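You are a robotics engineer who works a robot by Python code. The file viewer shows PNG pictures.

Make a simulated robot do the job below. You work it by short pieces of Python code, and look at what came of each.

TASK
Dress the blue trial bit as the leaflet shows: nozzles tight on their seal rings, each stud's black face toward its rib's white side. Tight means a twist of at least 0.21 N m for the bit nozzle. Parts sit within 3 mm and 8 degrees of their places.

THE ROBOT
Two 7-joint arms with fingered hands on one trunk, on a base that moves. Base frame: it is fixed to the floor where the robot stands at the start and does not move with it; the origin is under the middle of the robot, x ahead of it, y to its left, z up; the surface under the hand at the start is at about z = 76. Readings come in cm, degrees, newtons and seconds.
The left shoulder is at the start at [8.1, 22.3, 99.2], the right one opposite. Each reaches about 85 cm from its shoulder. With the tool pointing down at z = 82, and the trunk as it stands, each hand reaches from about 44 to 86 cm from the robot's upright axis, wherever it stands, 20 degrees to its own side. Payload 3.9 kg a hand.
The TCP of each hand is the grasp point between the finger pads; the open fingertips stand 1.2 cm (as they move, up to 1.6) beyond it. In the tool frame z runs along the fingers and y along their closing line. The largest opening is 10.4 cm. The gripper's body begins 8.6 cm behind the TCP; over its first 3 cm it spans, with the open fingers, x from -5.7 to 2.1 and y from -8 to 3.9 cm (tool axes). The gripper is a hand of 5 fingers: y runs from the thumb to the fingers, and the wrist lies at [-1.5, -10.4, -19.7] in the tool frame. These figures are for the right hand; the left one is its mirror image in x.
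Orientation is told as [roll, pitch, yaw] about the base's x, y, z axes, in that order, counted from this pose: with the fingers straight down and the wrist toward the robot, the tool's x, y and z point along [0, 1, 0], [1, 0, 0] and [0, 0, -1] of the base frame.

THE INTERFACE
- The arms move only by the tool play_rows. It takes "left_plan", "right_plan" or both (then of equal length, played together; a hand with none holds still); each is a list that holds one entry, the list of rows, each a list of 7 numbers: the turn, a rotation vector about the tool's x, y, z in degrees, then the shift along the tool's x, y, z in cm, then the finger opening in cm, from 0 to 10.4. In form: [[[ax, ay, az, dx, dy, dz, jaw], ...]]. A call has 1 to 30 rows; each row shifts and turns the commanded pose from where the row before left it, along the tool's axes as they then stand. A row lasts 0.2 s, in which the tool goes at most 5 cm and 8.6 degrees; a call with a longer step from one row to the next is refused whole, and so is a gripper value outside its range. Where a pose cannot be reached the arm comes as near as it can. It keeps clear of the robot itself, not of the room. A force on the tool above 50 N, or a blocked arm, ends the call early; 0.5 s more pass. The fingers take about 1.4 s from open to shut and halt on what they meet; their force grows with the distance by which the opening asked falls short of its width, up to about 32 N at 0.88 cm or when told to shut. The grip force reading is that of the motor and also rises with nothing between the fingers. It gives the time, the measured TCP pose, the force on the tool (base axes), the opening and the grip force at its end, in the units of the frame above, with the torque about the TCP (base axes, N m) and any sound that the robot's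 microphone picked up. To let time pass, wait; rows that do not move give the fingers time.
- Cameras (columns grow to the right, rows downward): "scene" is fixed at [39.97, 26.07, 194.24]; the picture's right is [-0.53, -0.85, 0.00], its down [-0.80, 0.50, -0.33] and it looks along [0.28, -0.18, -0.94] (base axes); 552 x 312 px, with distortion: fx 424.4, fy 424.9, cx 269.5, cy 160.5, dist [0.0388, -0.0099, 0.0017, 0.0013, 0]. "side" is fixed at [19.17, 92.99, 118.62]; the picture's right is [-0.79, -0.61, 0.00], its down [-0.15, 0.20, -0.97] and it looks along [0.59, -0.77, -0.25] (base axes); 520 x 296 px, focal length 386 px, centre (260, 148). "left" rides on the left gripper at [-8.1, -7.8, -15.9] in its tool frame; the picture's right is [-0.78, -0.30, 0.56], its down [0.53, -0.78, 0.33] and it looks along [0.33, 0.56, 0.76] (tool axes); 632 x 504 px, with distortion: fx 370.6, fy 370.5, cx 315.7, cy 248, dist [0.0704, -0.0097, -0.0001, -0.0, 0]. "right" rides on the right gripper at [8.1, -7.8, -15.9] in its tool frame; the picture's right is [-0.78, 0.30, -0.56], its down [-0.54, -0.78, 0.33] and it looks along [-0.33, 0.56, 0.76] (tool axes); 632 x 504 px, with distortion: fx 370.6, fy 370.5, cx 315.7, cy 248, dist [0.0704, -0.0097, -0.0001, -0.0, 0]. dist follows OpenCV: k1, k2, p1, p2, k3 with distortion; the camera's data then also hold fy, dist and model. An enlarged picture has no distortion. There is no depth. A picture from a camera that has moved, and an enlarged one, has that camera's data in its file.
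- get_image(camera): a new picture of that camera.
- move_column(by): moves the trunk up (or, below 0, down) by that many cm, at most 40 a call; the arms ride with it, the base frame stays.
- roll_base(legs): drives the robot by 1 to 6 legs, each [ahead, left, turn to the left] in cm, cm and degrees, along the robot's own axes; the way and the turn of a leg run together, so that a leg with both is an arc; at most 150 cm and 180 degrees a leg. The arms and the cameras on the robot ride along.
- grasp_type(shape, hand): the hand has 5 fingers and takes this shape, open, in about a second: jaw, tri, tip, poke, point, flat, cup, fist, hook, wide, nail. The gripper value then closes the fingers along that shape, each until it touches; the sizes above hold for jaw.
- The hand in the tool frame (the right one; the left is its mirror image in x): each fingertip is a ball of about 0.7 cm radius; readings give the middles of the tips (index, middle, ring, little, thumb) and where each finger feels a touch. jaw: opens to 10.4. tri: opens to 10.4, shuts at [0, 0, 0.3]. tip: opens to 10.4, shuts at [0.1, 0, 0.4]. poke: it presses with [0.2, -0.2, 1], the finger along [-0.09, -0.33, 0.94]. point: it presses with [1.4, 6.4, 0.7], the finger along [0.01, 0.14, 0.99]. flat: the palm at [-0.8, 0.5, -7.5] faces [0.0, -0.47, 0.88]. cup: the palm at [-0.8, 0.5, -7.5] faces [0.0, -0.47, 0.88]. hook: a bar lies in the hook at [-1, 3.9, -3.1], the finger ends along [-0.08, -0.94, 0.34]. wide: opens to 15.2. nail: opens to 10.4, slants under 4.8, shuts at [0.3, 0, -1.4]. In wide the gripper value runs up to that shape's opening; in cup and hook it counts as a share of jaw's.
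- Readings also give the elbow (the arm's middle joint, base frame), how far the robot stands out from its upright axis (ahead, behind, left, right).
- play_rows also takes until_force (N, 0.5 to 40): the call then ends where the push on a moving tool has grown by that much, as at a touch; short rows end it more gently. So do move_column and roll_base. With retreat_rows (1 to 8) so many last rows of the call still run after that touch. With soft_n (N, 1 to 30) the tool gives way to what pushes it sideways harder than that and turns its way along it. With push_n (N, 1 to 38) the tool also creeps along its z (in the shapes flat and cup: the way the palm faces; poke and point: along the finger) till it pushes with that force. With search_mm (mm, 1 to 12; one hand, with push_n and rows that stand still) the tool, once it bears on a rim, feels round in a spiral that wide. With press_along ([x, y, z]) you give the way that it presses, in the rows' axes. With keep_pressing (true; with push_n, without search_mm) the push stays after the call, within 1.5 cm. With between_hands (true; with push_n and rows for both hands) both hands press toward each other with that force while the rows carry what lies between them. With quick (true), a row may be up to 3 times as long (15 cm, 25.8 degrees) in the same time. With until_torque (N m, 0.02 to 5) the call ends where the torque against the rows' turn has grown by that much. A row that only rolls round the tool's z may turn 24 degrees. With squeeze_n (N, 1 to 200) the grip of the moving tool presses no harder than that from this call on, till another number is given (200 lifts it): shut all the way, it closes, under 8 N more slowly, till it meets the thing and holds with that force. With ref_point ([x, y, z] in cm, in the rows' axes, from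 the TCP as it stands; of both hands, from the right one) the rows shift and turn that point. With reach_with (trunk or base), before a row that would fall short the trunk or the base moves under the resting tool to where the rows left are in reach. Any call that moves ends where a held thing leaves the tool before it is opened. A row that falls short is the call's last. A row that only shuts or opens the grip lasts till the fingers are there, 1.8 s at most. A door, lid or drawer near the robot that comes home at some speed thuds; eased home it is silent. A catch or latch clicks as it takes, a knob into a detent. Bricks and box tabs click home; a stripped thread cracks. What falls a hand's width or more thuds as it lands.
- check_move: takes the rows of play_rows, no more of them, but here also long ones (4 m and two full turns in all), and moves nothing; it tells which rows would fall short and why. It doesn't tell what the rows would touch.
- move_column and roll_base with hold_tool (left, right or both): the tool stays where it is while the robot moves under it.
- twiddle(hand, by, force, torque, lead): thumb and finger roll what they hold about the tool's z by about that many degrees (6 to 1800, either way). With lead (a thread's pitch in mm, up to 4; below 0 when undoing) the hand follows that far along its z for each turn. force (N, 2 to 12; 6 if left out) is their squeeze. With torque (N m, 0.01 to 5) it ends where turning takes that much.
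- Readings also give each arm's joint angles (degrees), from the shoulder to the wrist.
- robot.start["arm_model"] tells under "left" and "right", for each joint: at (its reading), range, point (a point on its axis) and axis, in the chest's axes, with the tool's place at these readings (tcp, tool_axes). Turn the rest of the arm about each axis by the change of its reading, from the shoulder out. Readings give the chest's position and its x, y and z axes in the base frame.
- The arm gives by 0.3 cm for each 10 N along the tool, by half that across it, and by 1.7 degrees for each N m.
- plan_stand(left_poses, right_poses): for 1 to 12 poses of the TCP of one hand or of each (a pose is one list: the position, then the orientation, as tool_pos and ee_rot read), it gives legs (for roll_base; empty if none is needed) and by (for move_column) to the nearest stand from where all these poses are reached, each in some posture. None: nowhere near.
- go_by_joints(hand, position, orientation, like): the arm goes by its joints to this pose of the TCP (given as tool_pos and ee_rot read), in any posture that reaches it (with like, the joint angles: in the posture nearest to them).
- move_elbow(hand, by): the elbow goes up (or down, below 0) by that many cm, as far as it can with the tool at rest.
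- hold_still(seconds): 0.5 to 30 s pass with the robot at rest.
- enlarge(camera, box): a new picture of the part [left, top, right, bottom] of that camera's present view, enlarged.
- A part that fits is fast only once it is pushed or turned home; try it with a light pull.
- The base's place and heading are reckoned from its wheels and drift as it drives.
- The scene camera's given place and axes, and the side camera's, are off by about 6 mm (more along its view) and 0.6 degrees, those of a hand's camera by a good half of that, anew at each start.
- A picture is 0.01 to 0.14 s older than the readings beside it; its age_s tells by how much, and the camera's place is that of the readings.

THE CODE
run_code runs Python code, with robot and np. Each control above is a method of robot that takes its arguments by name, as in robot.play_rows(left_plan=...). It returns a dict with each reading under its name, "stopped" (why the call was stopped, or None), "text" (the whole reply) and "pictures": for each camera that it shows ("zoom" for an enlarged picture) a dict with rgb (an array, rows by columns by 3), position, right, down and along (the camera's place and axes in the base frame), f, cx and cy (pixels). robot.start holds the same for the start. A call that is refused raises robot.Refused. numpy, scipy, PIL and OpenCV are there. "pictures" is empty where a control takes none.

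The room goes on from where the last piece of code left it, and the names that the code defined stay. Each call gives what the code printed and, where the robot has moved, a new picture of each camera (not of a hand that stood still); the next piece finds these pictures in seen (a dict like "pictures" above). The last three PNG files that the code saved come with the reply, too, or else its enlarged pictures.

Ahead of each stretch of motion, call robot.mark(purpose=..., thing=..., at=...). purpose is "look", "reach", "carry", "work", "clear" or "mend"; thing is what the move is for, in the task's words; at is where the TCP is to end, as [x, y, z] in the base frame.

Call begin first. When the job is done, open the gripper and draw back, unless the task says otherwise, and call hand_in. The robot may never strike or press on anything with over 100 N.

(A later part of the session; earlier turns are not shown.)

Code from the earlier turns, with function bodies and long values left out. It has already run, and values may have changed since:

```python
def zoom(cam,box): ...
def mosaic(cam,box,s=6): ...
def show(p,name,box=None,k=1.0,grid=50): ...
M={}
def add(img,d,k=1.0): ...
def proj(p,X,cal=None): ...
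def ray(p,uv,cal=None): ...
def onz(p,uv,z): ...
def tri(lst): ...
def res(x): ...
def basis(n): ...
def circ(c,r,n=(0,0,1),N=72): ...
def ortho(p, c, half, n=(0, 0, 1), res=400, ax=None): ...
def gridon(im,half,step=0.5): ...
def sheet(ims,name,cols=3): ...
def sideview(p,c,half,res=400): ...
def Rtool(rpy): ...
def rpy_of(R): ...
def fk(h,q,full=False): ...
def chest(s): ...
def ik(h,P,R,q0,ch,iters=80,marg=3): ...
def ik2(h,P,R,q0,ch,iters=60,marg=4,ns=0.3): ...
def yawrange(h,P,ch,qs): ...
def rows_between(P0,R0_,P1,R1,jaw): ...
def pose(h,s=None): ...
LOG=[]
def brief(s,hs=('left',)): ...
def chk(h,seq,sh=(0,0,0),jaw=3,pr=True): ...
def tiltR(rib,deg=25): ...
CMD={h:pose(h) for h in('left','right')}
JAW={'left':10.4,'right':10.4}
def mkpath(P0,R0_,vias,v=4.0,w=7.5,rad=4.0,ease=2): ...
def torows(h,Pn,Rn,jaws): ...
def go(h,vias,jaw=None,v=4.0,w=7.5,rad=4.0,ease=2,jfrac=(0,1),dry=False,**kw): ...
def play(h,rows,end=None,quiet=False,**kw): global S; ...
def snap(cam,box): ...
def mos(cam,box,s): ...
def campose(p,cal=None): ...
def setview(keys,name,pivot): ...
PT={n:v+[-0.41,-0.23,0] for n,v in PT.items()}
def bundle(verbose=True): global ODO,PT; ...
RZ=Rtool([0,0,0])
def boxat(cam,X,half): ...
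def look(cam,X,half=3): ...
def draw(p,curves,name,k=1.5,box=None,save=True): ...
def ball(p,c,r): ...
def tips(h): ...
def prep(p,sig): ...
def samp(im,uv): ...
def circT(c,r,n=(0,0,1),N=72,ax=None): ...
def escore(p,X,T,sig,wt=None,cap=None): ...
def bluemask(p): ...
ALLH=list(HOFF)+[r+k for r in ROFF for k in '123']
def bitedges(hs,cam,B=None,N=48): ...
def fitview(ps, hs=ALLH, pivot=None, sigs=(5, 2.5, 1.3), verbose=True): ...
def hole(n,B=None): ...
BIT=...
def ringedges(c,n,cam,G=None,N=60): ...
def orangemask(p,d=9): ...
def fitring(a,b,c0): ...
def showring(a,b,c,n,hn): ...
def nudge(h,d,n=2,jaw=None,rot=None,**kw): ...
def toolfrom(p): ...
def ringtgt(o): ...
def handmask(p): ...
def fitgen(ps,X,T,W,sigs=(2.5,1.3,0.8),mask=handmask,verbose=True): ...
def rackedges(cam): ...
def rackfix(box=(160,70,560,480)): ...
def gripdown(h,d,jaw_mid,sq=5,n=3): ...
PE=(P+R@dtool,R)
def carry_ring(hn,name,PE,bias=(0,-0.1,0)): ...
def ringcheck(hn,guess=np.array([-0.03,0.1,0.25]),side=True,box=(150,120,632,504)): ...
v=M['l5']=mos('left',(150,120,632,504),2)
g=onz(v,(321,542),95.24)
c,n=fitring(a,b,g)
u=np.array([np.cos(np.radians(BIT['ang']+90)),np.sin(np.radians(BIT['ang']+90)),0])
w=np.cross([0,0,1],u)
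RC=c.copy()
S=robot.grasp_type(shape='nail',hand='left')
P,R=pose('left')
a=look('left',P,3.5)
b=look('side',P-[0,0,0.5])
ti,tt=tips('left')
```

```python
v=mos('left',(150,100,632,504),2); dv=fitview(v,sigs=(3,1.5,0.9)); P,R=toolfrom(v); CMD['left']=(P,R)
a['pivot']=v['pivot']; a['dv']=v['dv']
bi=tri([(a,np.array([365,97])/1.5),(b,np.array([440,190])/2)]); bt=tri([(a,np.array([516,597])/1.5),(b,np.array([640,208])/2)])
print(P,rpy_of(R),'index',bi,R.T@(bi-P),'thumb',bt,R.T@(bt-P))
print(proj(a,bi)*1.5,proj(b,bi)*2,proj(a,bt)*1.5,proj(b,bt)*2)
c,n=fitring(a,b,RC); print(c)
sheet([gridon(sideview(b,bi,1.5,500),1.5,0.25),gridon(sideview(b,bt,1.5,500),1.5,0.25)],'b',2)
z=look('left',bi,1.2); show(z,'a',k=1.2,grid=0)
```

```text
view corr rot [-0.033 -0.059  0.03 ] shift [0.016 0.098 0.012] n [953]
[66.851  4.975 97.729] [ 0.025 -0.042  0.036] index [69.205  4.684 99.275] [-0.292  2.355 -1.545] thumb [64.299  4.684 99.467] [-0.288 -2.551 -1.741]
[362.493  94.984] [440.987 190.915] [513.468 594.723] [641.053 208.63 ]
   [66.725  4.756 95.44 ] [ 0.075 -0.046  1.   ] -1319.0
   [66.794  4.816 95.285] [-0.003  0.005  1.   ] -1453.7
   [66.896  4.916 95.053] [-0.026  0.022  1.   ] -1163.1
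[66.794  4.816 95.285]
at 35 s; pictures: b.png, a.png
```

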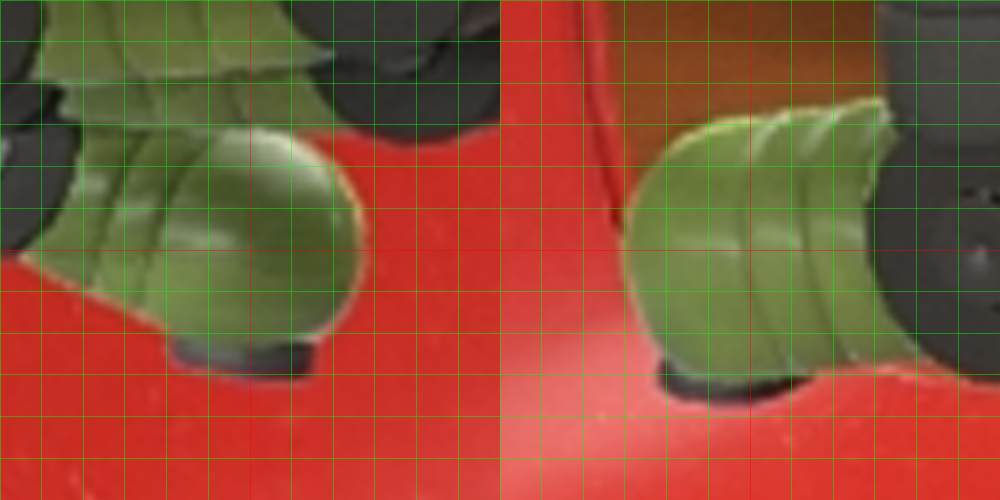

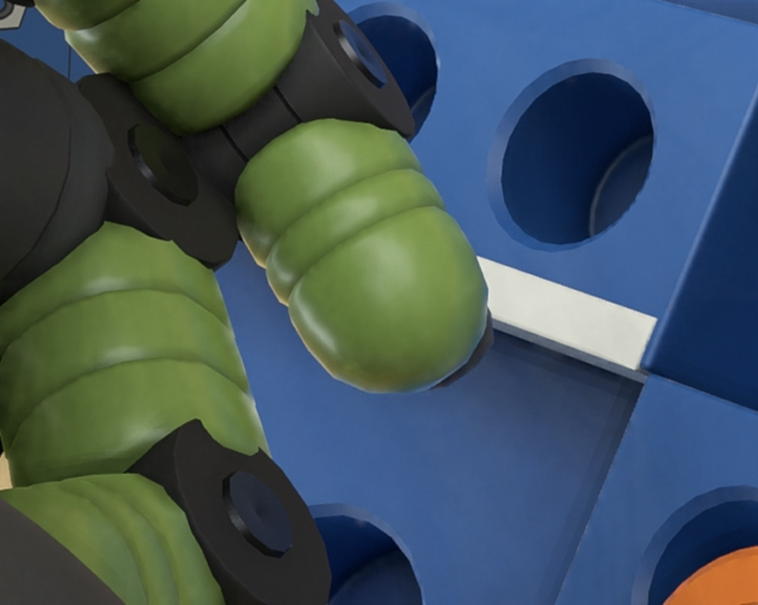

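```python
tg=np.array([66.84,5.10,94.45])
go('left',[(tg+[0,0,1.5],0),(tg,0)],v=1.3,ease=1,rad=1)
v=mos('left',(150,100,632,504),2); dv=fitview(v,sigs=(3,1.5,0.9)); P,R=toolfrom(v); CMD['left']=(P,R); print(P,S['left_fingertips'],S.get('left_touch'))
a=look('left',RC,3.2); a['pivot']=v['pivot']; a['dv']=v['dv']; b=look('side',RC)
show(a,'a',k=1.5,grid=0); show(b,'b',k=2,grid=0)
```

```text
t=36.2 stopped=None
 left P=[66.71, 5.14, 94.61] rpy=[0.1, 0.2, 0.0] F=[-0.7, -0.1, -0.4] T=[0.02, 0.01, 0.01] open=3.48 grip=0.2 {"left joints allow a turn about the tool's z of": [240.0, -90.0]}
  err [-0.13  0.04  0.16] [ 0.1  0.2 -0. ]
view corr rot [-0.035 -0.087 -0.127] shift [ 0.012  0.055 -0.033] n [817]
[66.697  5.074 94.454] [[-0.19, 2.51, -1.42], [0.93, -0.34, -4.7], [2.52, -0.68, -5.63], [3.62, -0.8, -6.23], [-0.17, -2.55, -1.44]] None
at 36 s; pictures: scene, left, side, a.png, b.png
```

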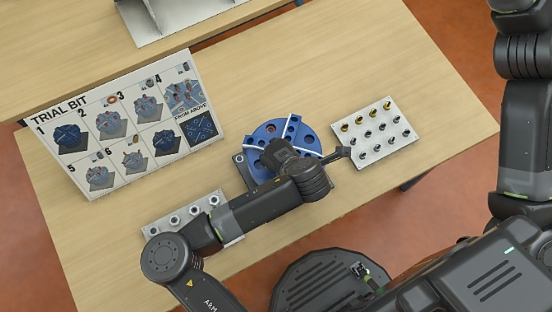

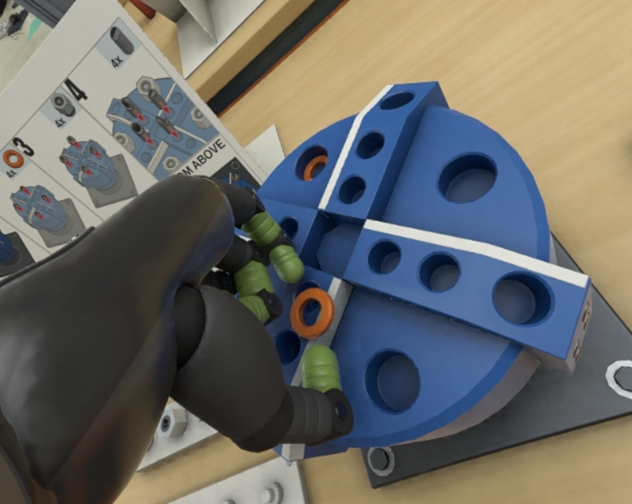

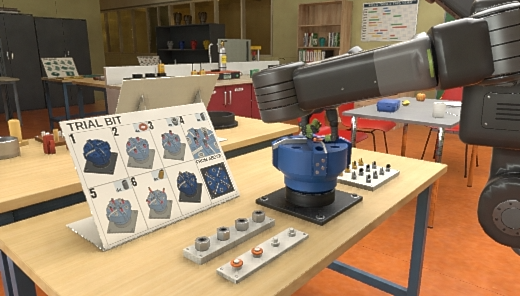

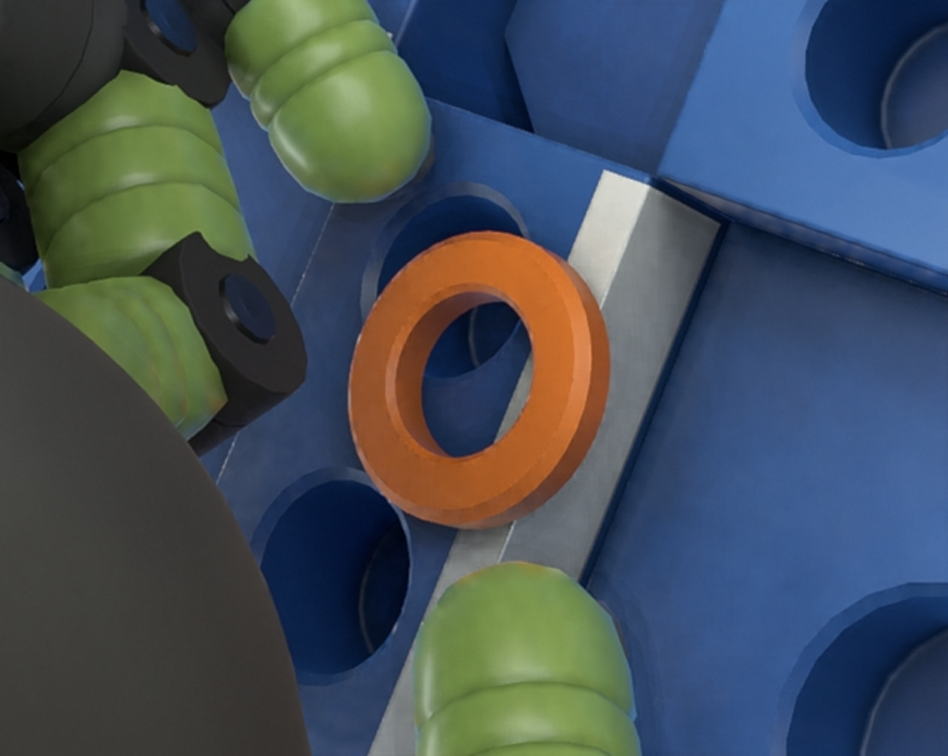

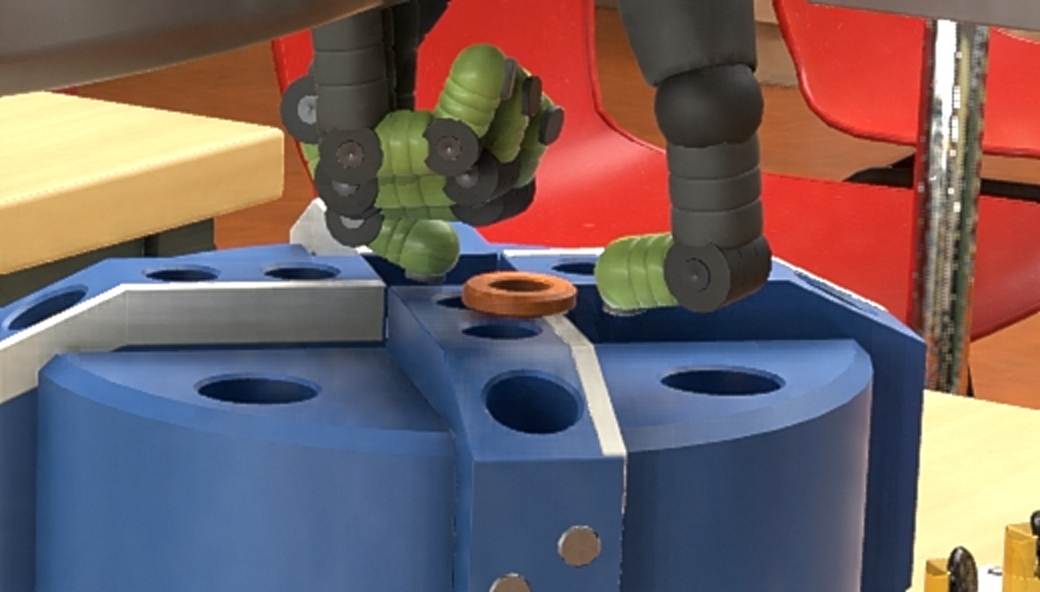

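```python
play('left',[[0,0,0,0.02,0.1,0.15,3.5],[0,0,0,0,0,0,3.5],[0,0,0,0,0,0,3.5],[0,0,0,0,0,0,3.5],[0,0,0,0,0,0,0]],push_n=3,squeeze_n=5); print(S['left_fingertips'],S.get('left_touch'))
a=look('left',RC,3.2); b=look('side',RC)
show(a,'a',k=1.5,grid=0); show(b,'b',k=2,grid=0)
```

```text
t=38.3 stopped=None
 left P=[67.07, 5.06, 94.08] rpy=[0.0, 0.0, 0.1] F=[1.0, 1.0, 1.3] T=[-0.05, -0.07, 0.02] open=2.73 grip=0.0 {"left joints allow a turn about the tool's z of": [240.0, -90.0]}
[[-0.23, 2.24, -1.42], [0.93, -0.34, -4.7], [2.52, -0.68, -5.63], [3.62, -0.8, -6.23], [-0.33, -1.67, -1.5]] [[-0.56, 1.79, -0.76], None, None, None, None]
at 39 s; pictures: scene, left, side, a.png, b.png
```

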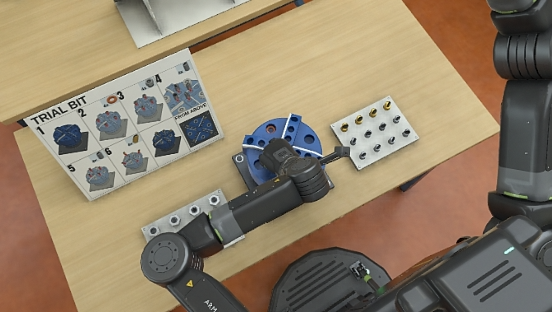

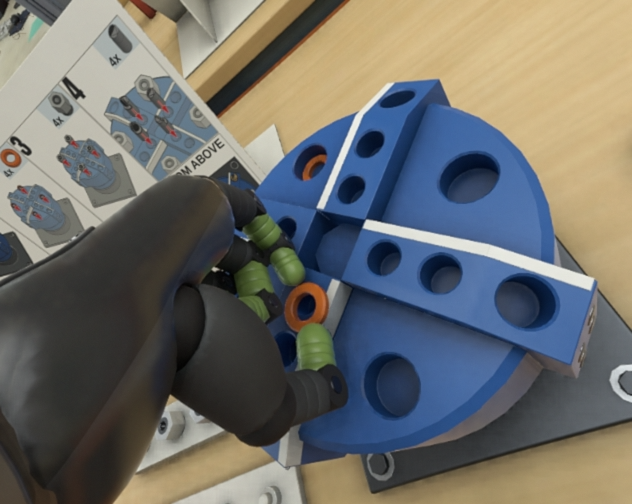

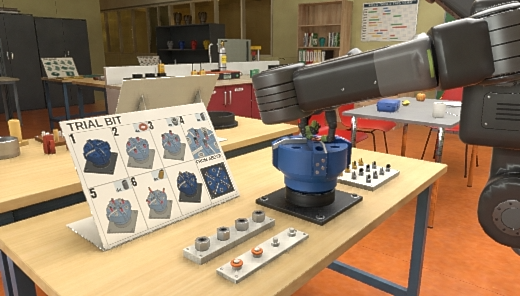

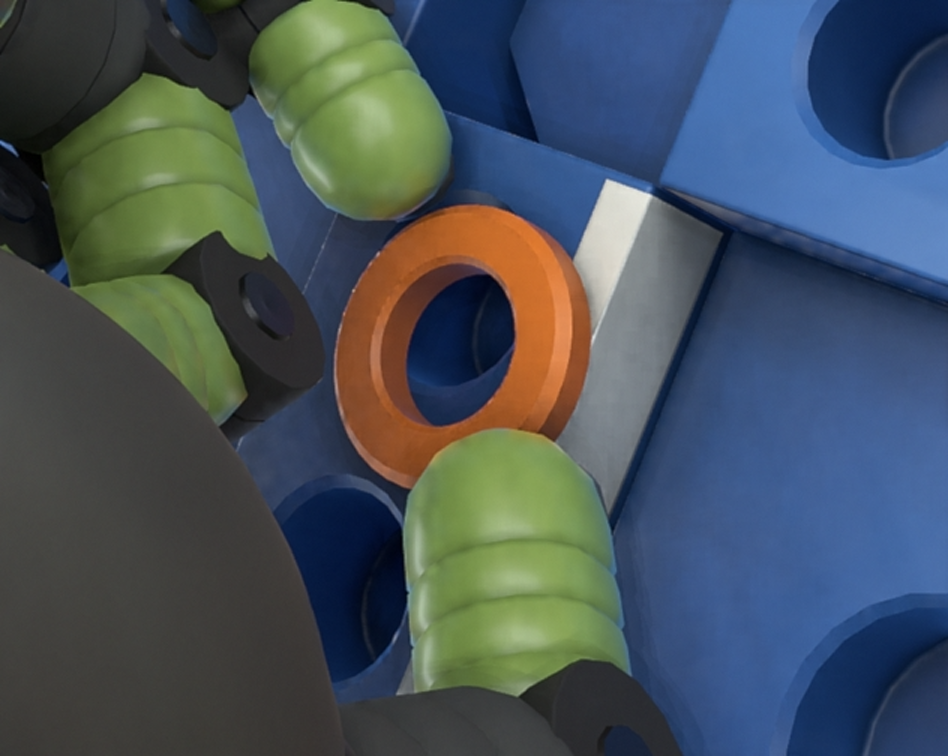

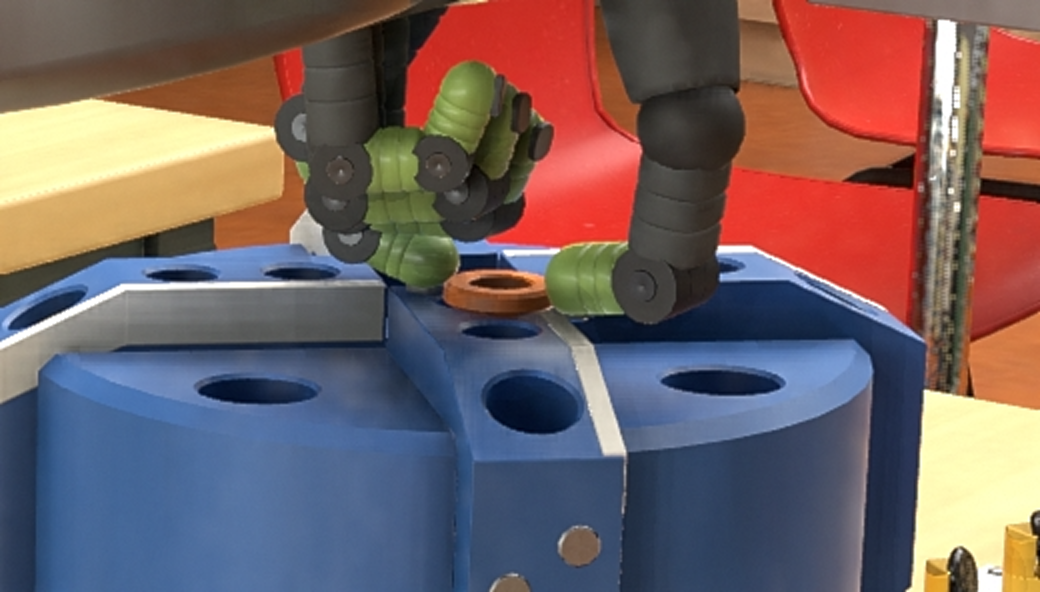

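```python
play('left',[[0,0,0,0,0,0,0]]*4,squeeze_n=5); print(S['left_fingertips'],S.get('left_touch'))
a=look('left',RC,3.2); b=look('side',RC)
show(a,'a',k=1.5,grid=0); show(b,'b',k=2,grid=0)
```

```text
t=40.2 stopped=None
 left P=[66.84, 5.09, 94.21] rpy=[0.0, 0.1, 0.0] F=[0.1, -0.1, 2.8] T=[-0.03, -0.03, 0.02] open=2.27 grip=4.6 {"left joints allow a turn about the tool's z of": [240.0, -90.0]}
[[-0.19, 1.98, -1.52], [0.86, -0.18, -5.72], [2.48, -0.5, -6.38], [3.68, -0.62, -6.84], [-0.26, -1.52, -1.56]] [[-0.42, 1.65, -1.0], None, None, None, [0.0, -0.82, -1.05]]
at 40 s; pictures: scene, left, side, a.png, b.png
```

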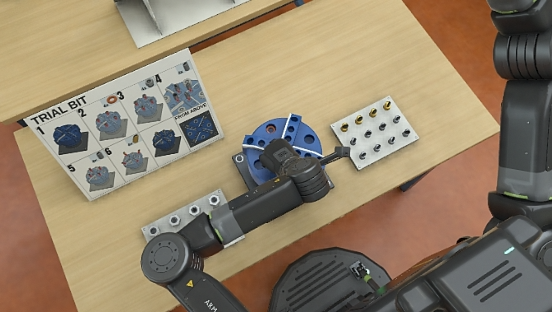

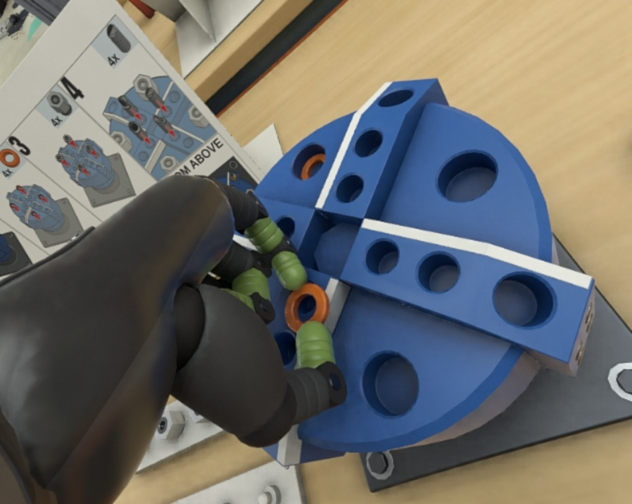

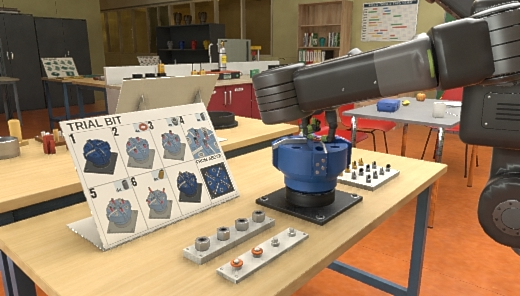

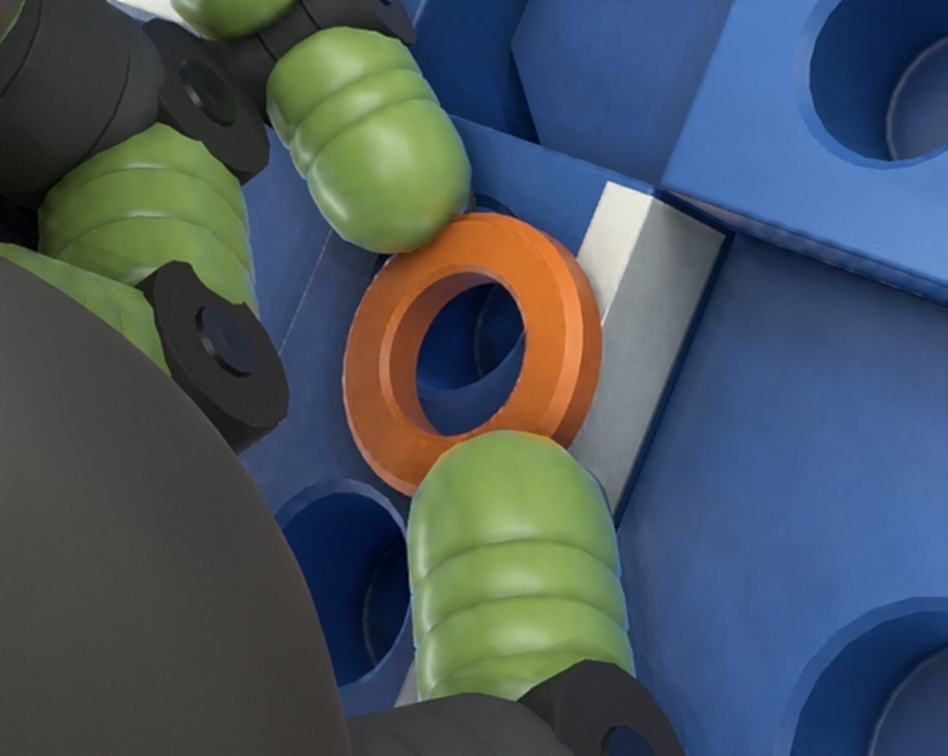

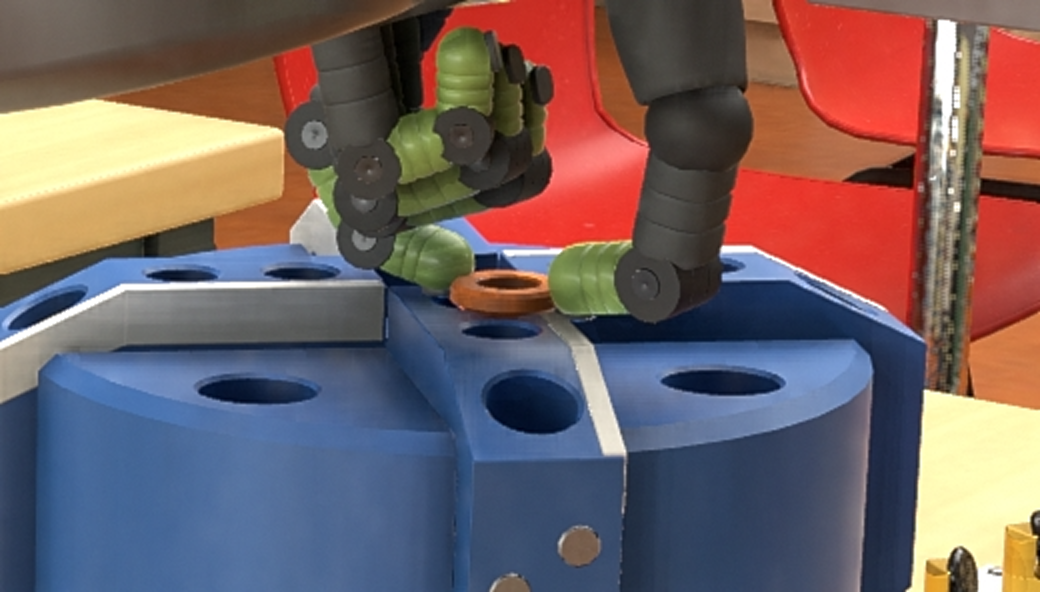

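```python
robot.mark(purpose='carry',thing='second seal ring to the near nozzle hole',at=[62.5,3.3,93.2])
play('left',[[0,0,0,0,0,-0.25,0],[0,0,0,0,0,-0.35,0]]); print(S['left_fingertips'],S.get('left_touch'))
c,n,P,R=ringcheck('hN',guess=np.array([-0.25,0.3,-1.1]))
```

```text
t=40.9 stopped=None
 left P=[66.79, 5.05, 94.65] rpy=[0.0, 0.2, 0.0] F=[0.8, 0.2, -0.6] T=[0.01, -0.01, -0.02] open=2.11 grip=4.9 {"left joints allow a turn about the tool's z of": [240.0, -90.0]}
[[-0.19, 1.98, -1.52], [0.86, -0.18, -5.72], [2.6, -0.54, -6.39], [3.68, -0.62, -6.84], [-0.26, -1.52, -1.56]] [[-0.08, 1.42, -0.81], None, None, None, [0.01, -0.91, -1.05]]
view corr rot [ 0.037  0.005 -0.035] shift [-0.01  -0.006 -0.101] n [752]
   [67.11   4.637 95.833] [-0.022  0.008  1.   ] -641.9
   [67.026  4.697 95.771] [ 0.152 -0.062  1.   ] -866.1
   [67.193  4.837 95.498] [ 0.164 -0.122  1.   ] -992.6
tool [66.88   5.092 94.538] ring [67.193  4.837 95.498] [ 0.161 -0.12   0.98 ] ring-hole [4.442 1.785 1.895] in tool [-0.254  0.312 -0.961]
at 41 s; pictures: scene, left, side, c.png, a.png
```

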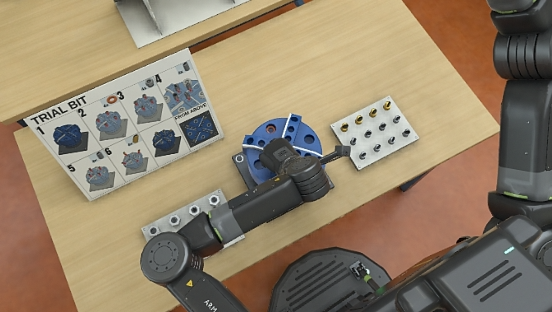

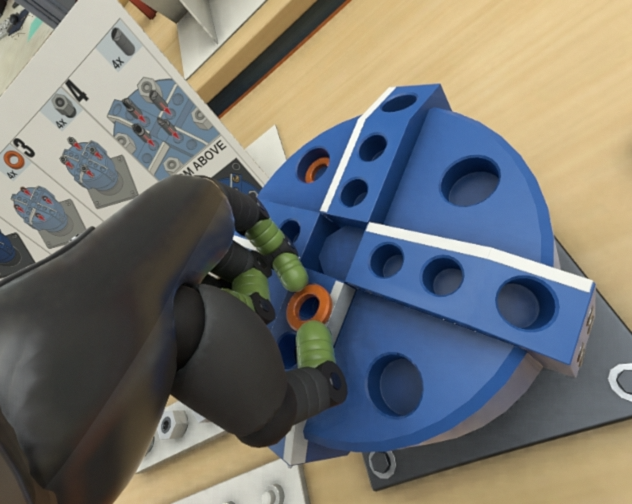

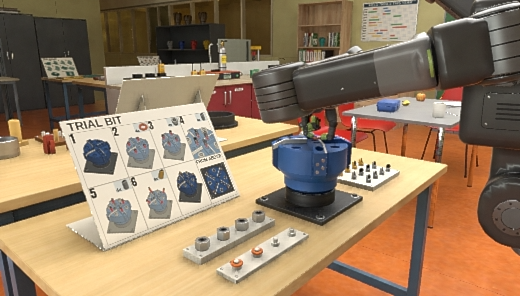

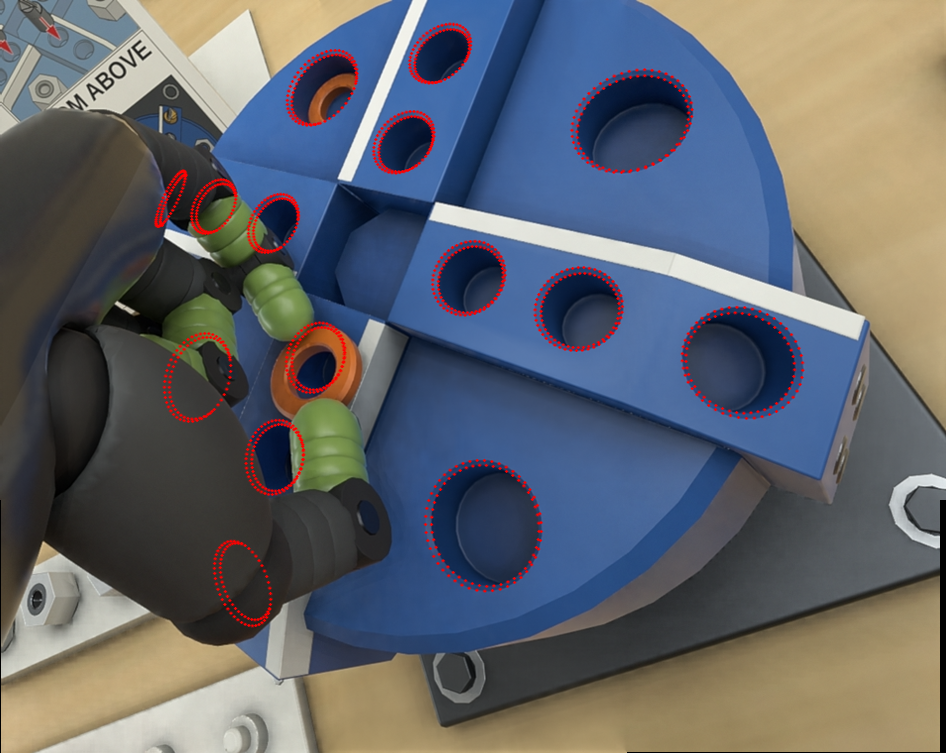

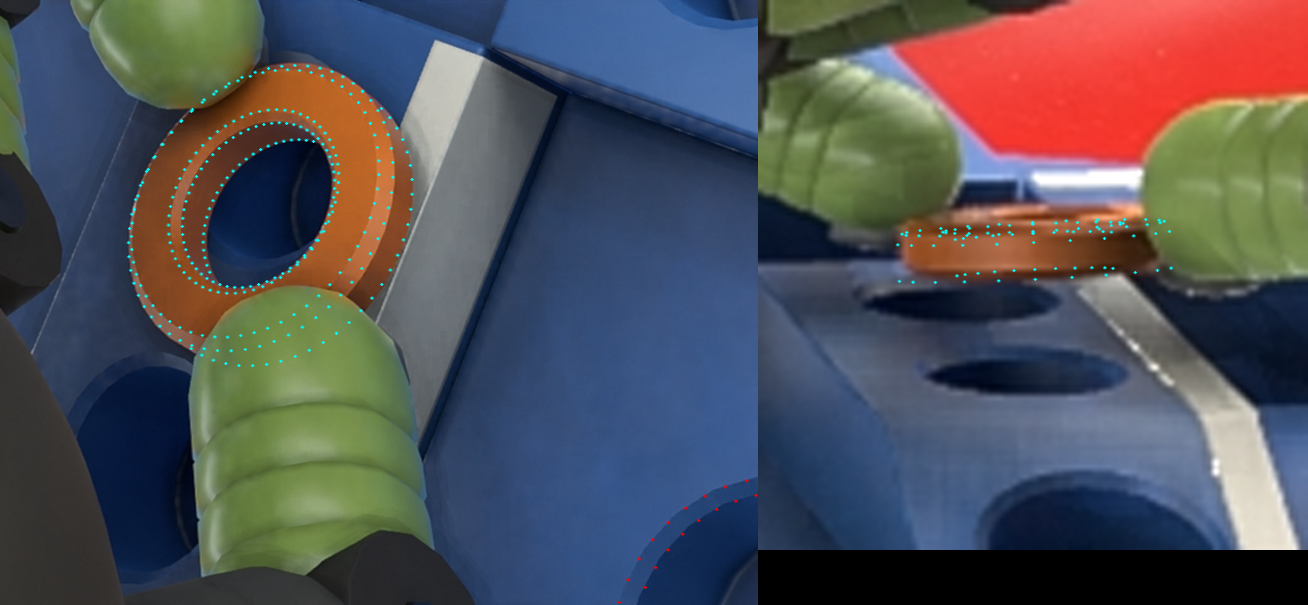

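```python
CMD['left']=(P,R); d=hole('hN')[0]+[0,0,0.7]-np.array([67.17,4.81,95.56])
go('left',[(P+[0,0,0.4],R),(P+[d[0],d[1],0.4],R),(P+d,R)],v=1.4,rad=0.8,ease=1); print(S['left_fingertips'],S.get('left_touch'))
c,n,P,R=ringcheck('hN',guess=np.array([-0.27,0.3,-1.0]),box=(150,40,632,424))
```

```text
t=42.5 stopped=None
 left P=[62.38, 3.5, 93.51] rpy=[0.1, 0.1, 0.1] F=[-0.1, -1.2, 0.0] T=[-0.01, 0.02, -0.01] open=2.12 grip=5.4 {"left joints allow a turn about the tool's z of": [250.0, -70.0]}
  err [-0.081  0.166  0.229] [0.072 0.025 0.058]
[[-0.19, 1.92, -1.44], [0.86, -0.18, -5.72], [2.6, -0.54, -6.39], [3.68, -0.62, -6.84], [-0.26, -1.52, -1.56]] [[-0.05, 1.39, -0.95], None, None, None, [-0.11, -0.9, -1.05]]
view corr rot [-0.05  -0.087 -0.031] shift [-0.054 -0.04  -0.082] n [686]
   [62.47   2.893 94.681] [ 0.168 -0.123  1.   ] -949.3
   [62.699  3.09  94.262] [ 0.015 -0.038  1.   ] -792.3
   [62.692  3.084 94.273] [ 0.016 -0.043  1.   ] -785.8
tool [62.383  3.348 93.336] ring [62.47   2.893 94.681] [ 0.164 -0.12   0.979] ring-hole [-0.281 -0.159  1.078] in tool [-0.455  0.089 -1.345]
at 42 s; pictures: scene, left, side, c.png, a.png
```

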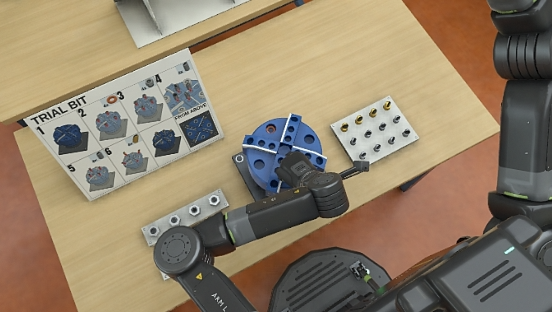

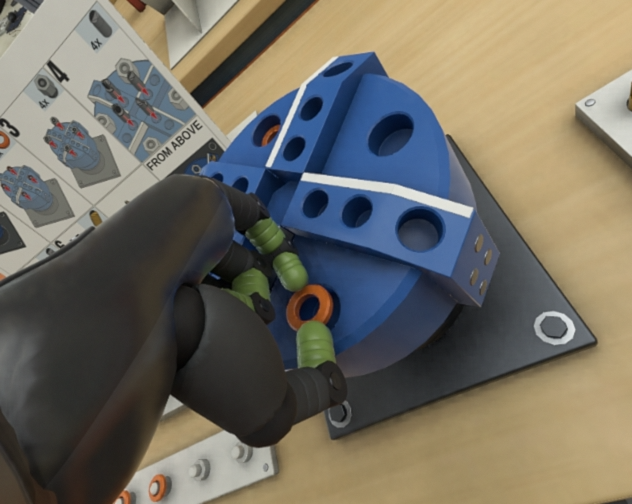

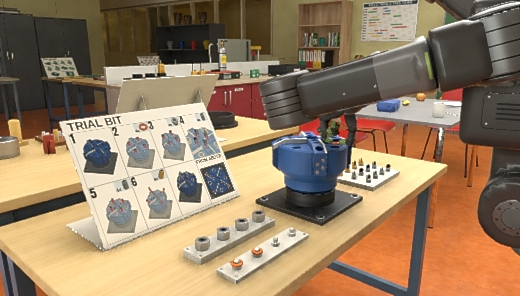

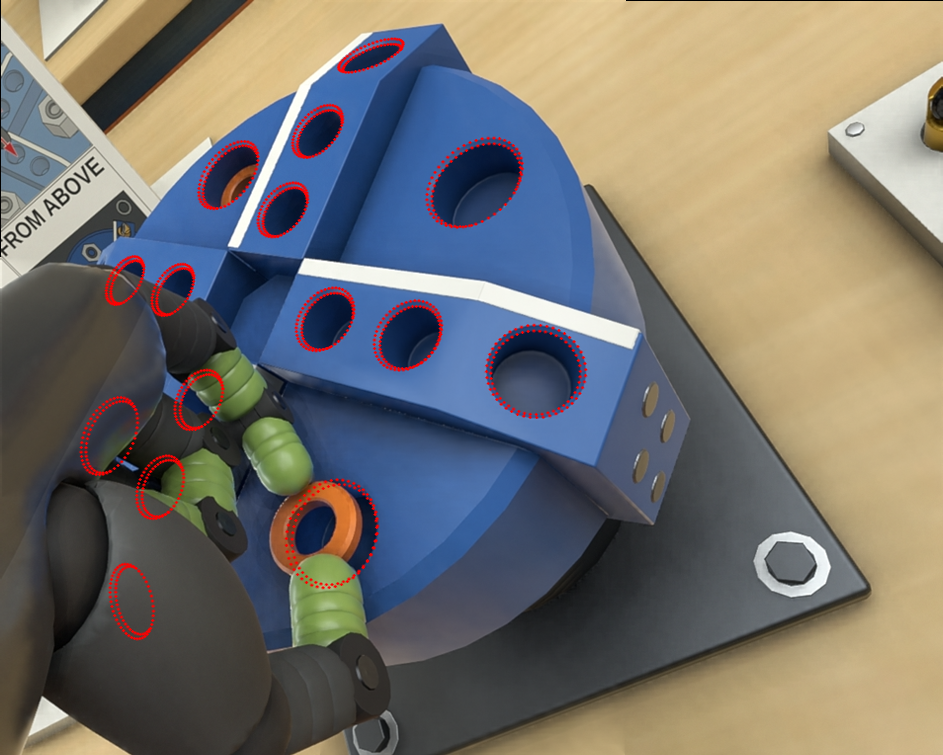

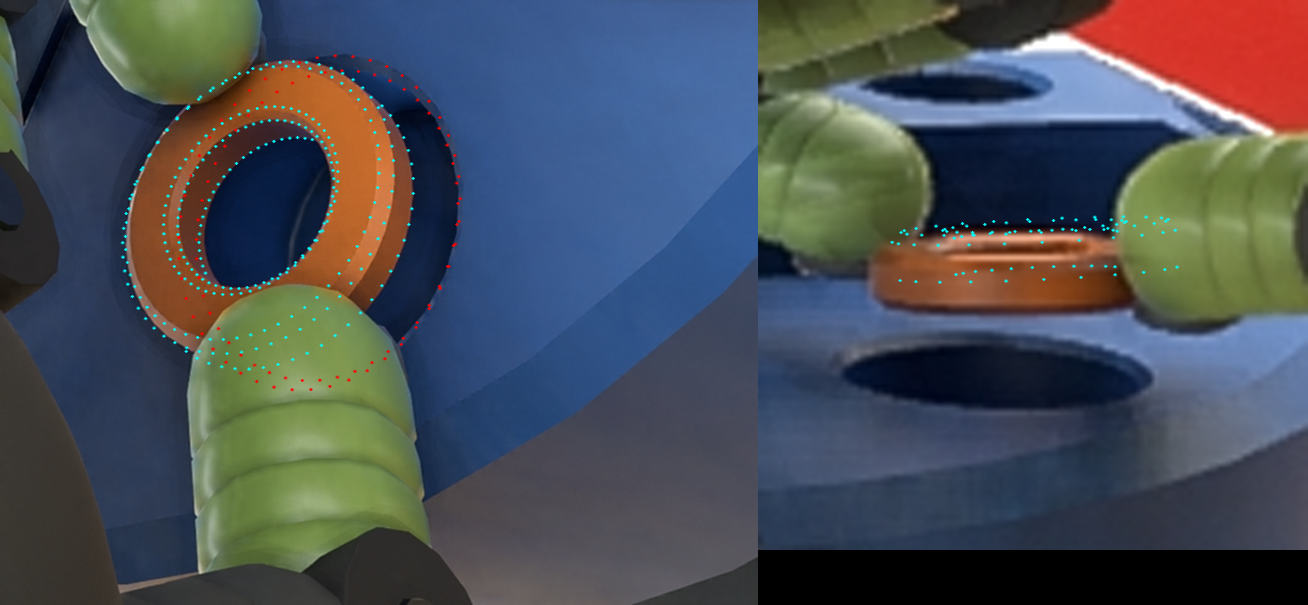

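```python
d=R.T@np.array([0.07,-0.02,-0.27])
play('left',[[0,0,0,*map(float,d),0],[0,0,0,0,0,0,0],[0,0,0,0,0,0,3.0]]); print(S['left_fingertips'],S.get('left_touch'))
a=look('left',hole('hN')[0],3); show(a,'a',k=1.3,grid=0)
```

```text
t=44.1 stopped=None
 left P=[62.36, 3.37, 93.19] rpy=[0.0, 0.1, 0.0] F=[0.0, 0.3, 0.9] T=[-0.01, 0.02, 0.02] open=3.03 grip=0.0 {"left joints allow a turn about the tool's z of": [250.0, -80.0]}
[[-0.22, 2.22, -1.5], [0.83, -0.41, -4.68], [2.47, -0.53, -5.83], [3.72, -0.66, -6.36], [-0.23, -2.15, -1.49]] None
at 44 s; pictures: scene, left, side, a.png
```

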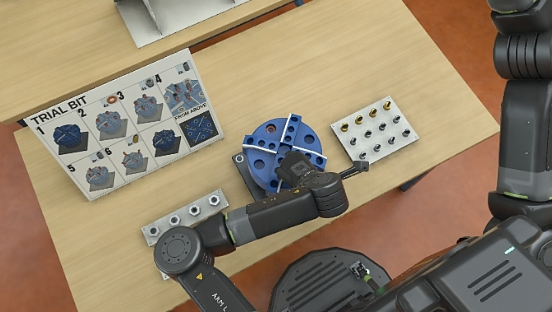

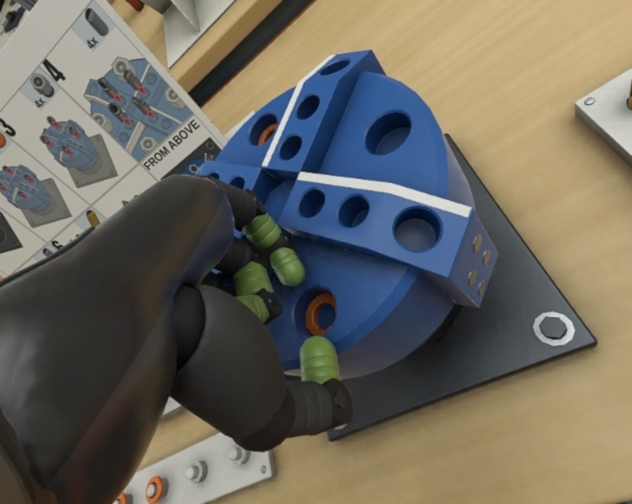

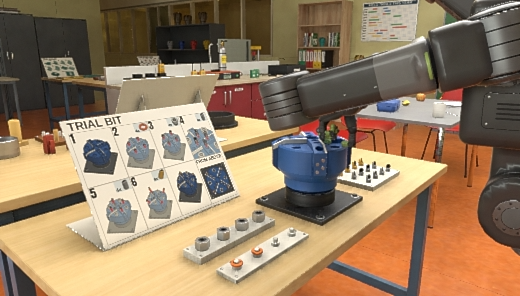

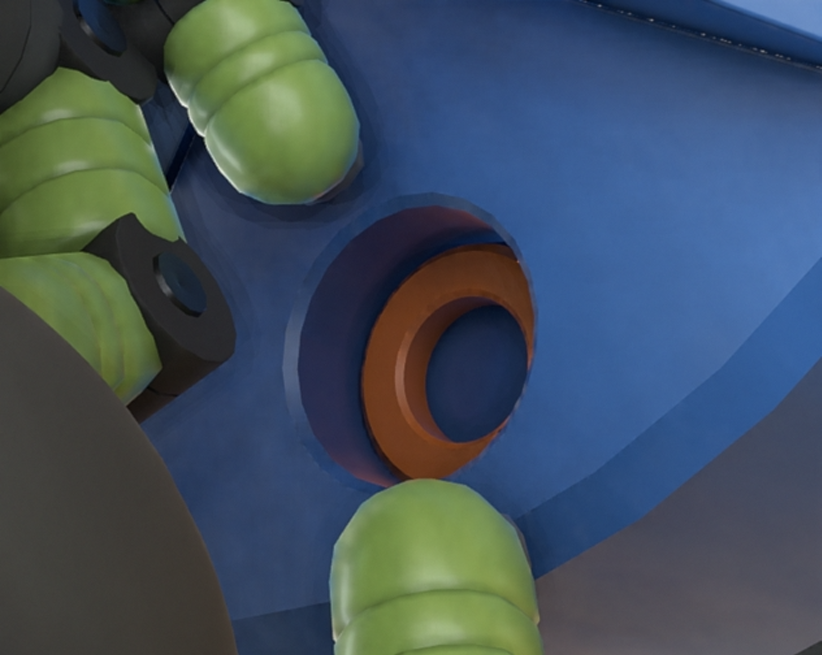

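```python
v=mos('left',(150,40,632,424),2); dv=fitview(v,sigs=(3,1.5,0.9)); P,R=toolfrom(v); CMD['left']=(P,R)
a['pivot']=v['pivot']; a['dv']=v['dv']
c,n=fitring(a,None,hole('hN')[0]-[0,0,1.25]); print('ring in hole',c-hole('hN')[0],n)
GPR=np.array([-0.06,0.12,0.15])
def ringtgt(o): return PT[o]+[0,0,-0.24]-RZ@GPR
tgt=ringtgt('o2')
robot.mark(purpose='reach',thing='third seal ring',at=[float(x) for x in tgt])
go('left',[(P+[0,0,5.5],0),([63,19,98.5],0),(tgt+[0,-1,11],0)],v=4,rad=4)
S=robot.grasp_type(shape='tip',hand='left'); JAW['left']=10.4
go('left',[(tgt+[0,0,4],0),(tgt+[0.1,0,1.6],0)],jaw=3.3,v=2,rad=3,jfrac=(0,0.8))
RINGS=['o2','o3']
P,R,v=rackfix((160,70,632,480)); print('ring in tool',R.T@(PT['o2']-[0,0,0.24]-P),S['left_fingertips'])
```

```text
view corr rot [ 0.035 -0.068 -0.166] shift [ 0.095 -0.074 -0.04 ] n [700]
   [62.843  3.205 92.148] [0.021 0.03  1.   ] -432.4
   [62.815  3.18  92.203] [0.019 0.032 1.   ] -428.3
   [62.834  3.197 92.157] [0.009 0.027 1.   ] -433.4
ring in hole [ 0.083  0.145 -1.446] [0.009 0.027 1.   ]
t=47.6 stopped=None
 left P=[62.74, 35.26, 89.05] rpy=[-0.5, 0.2, -0.1] F=[-0.5, 0.5, -0.2] T=[0.01, 0.0, -0.01] open=3.04 grip=0.2 {"left joints allow a turn about the tool's z of": [220.0, -110.0]}
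  err [-0.03   0.076 -0.198] [-0.5    0.2   -0.099]
t=50.5 stopped=None
 left P=[62.88, 36.19, 79.98] rpy=[-0.2, 0.0, -0.1] F=[-0.3, -1.0, -0.8] T=[0.01, 0.02, 0.0] open=3.7 grip=3.5 {"left joints allow a turn about the tool's z of": [30.0, -120.0]}
  err [0.01  0.006 0.132] [-0.2  0.  -0.1]
view corr rot [ 0.025 -0.096  0.079] shift [-0.023 -0.084 -0.022] n [239]
tool [62.863 36.172 79.849] [-0.095 -0.079  0.005]
ring in tool [-0.045  0.025  1.751] [[-0.14, 2.37, 0.37], [0.91, -0.44, -4.83], [2.46, -0.85, -5.63], [3.6, -0.83, -6.2], [-0.05, -2.52, 0.31]]
at 50 s; pictures: scene, left, side, a.png
```

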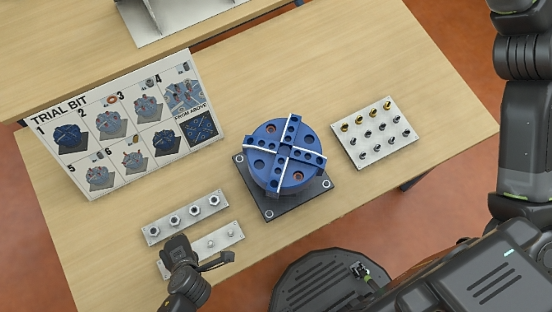

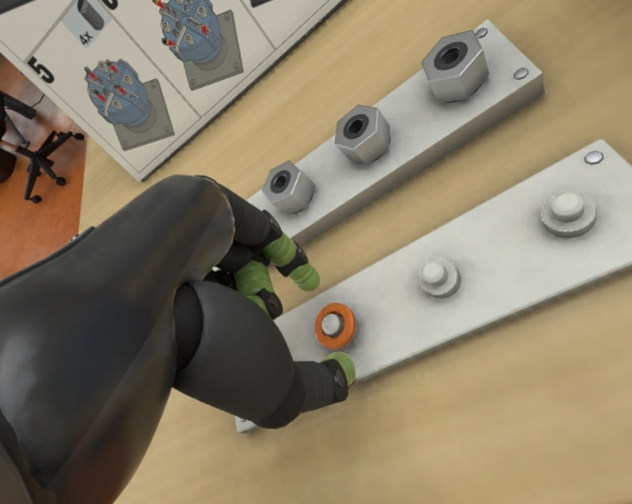

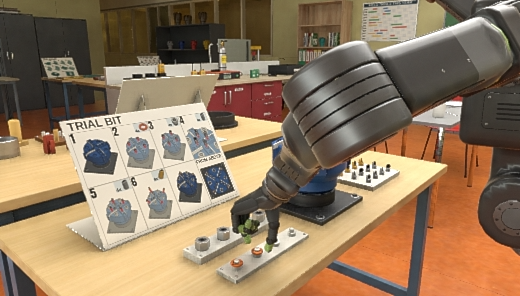

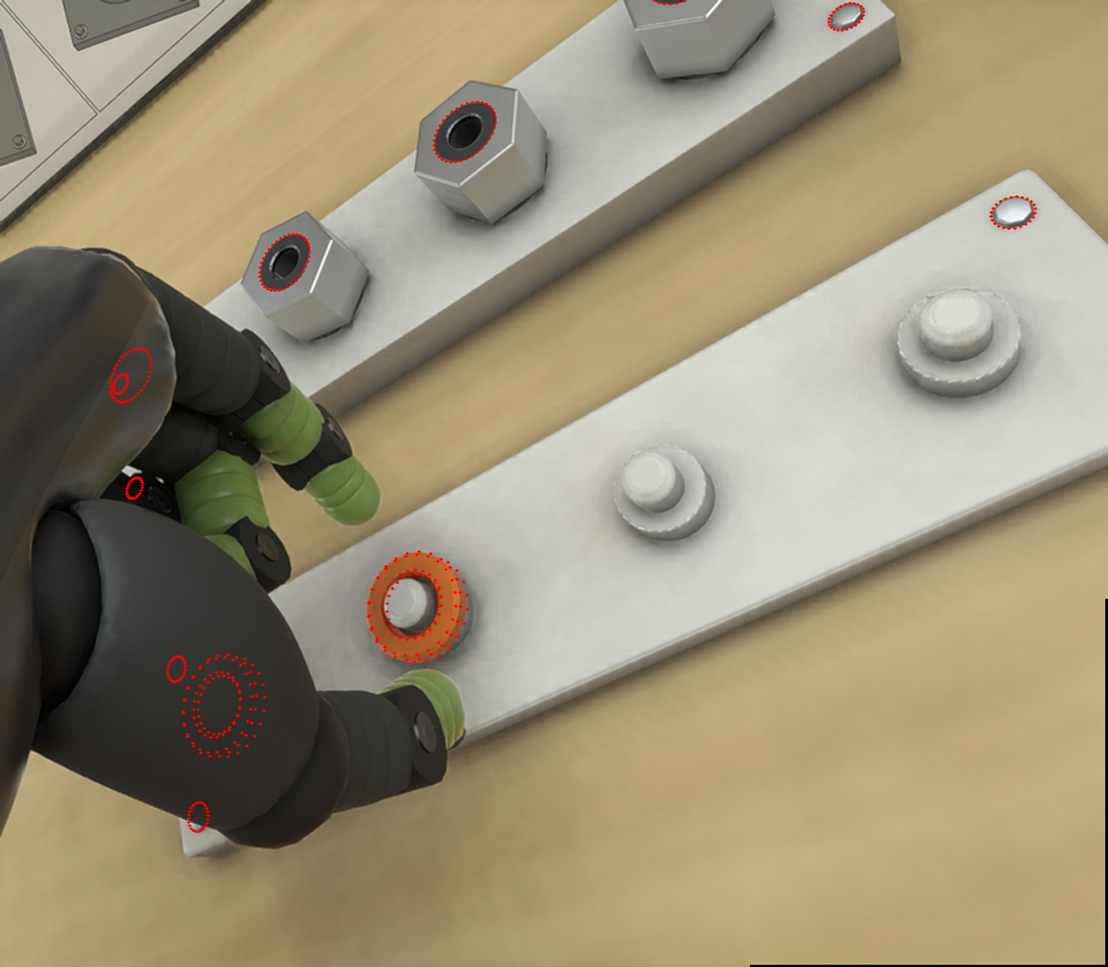

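```python
dtool=R.T@(PT['o2']-[0,0,0.24]-P)-GPR
gripdown('left',dtool,3.0,sq=4)
def inhand(o):
    P,R,v=rackfix((160,70,632,480))
    a=look('left',PT[o],2.6); a['pivot']=v['pivot']; a['dv']=v['dv']; b=look('side',PT[o])
    c,n=fitring(a,b,PT[o]-[0,0,0.2]); print('ring',c,n,'in tool',R.T@(c-P),'moved',c-PT[o]+[0,0,0.24]); showring(a,b,c,n,'hR'); return P,R
RINGS=['o3']
PE=inhand('o2')
```

```text
t=52.5 stopped=None
 left P=[62.85, 36.2, 78.43] rpy=[-0.2, -0.1, -0.1] F=[-0.9, 0.2, -0.1] T=[-0.03, -0.05, 0.0] open=2.26 grip=3.5 {"left joints allow a turn about the tool's z of": [30.0, -120.0]}
[-0.06, 1.68, 0.41] [-0.03, -1.79, 0.31] [[0.05, 1.2, 0.41], None, None, None, [-0.08, -1.18, 0.29]]
view corr rot [-0.01   0.041  0.032] shift [-0.054  0.053 -0.065] n [125]
tool [62.83  36.238 78.319] [-0.075 -0.057 -0.02 ]
   [62.797 36.142 78.224] [0.019 0.017 1.   ] -767.5
   [62.8   36.146 78.225] [0.012 0.016 1.   ] -768.6
   [62.975 36.298 77.889] [-0.015 -0.006  1.   ] -604.2
ring [62.8   36.146 78.225] [0.012 0.016 1.   ] in tool [-0.092 -0.03   0.094] moved [-0.09   0.022  0.127]
at 52 s; pictures: scene, left, side, a.png
```

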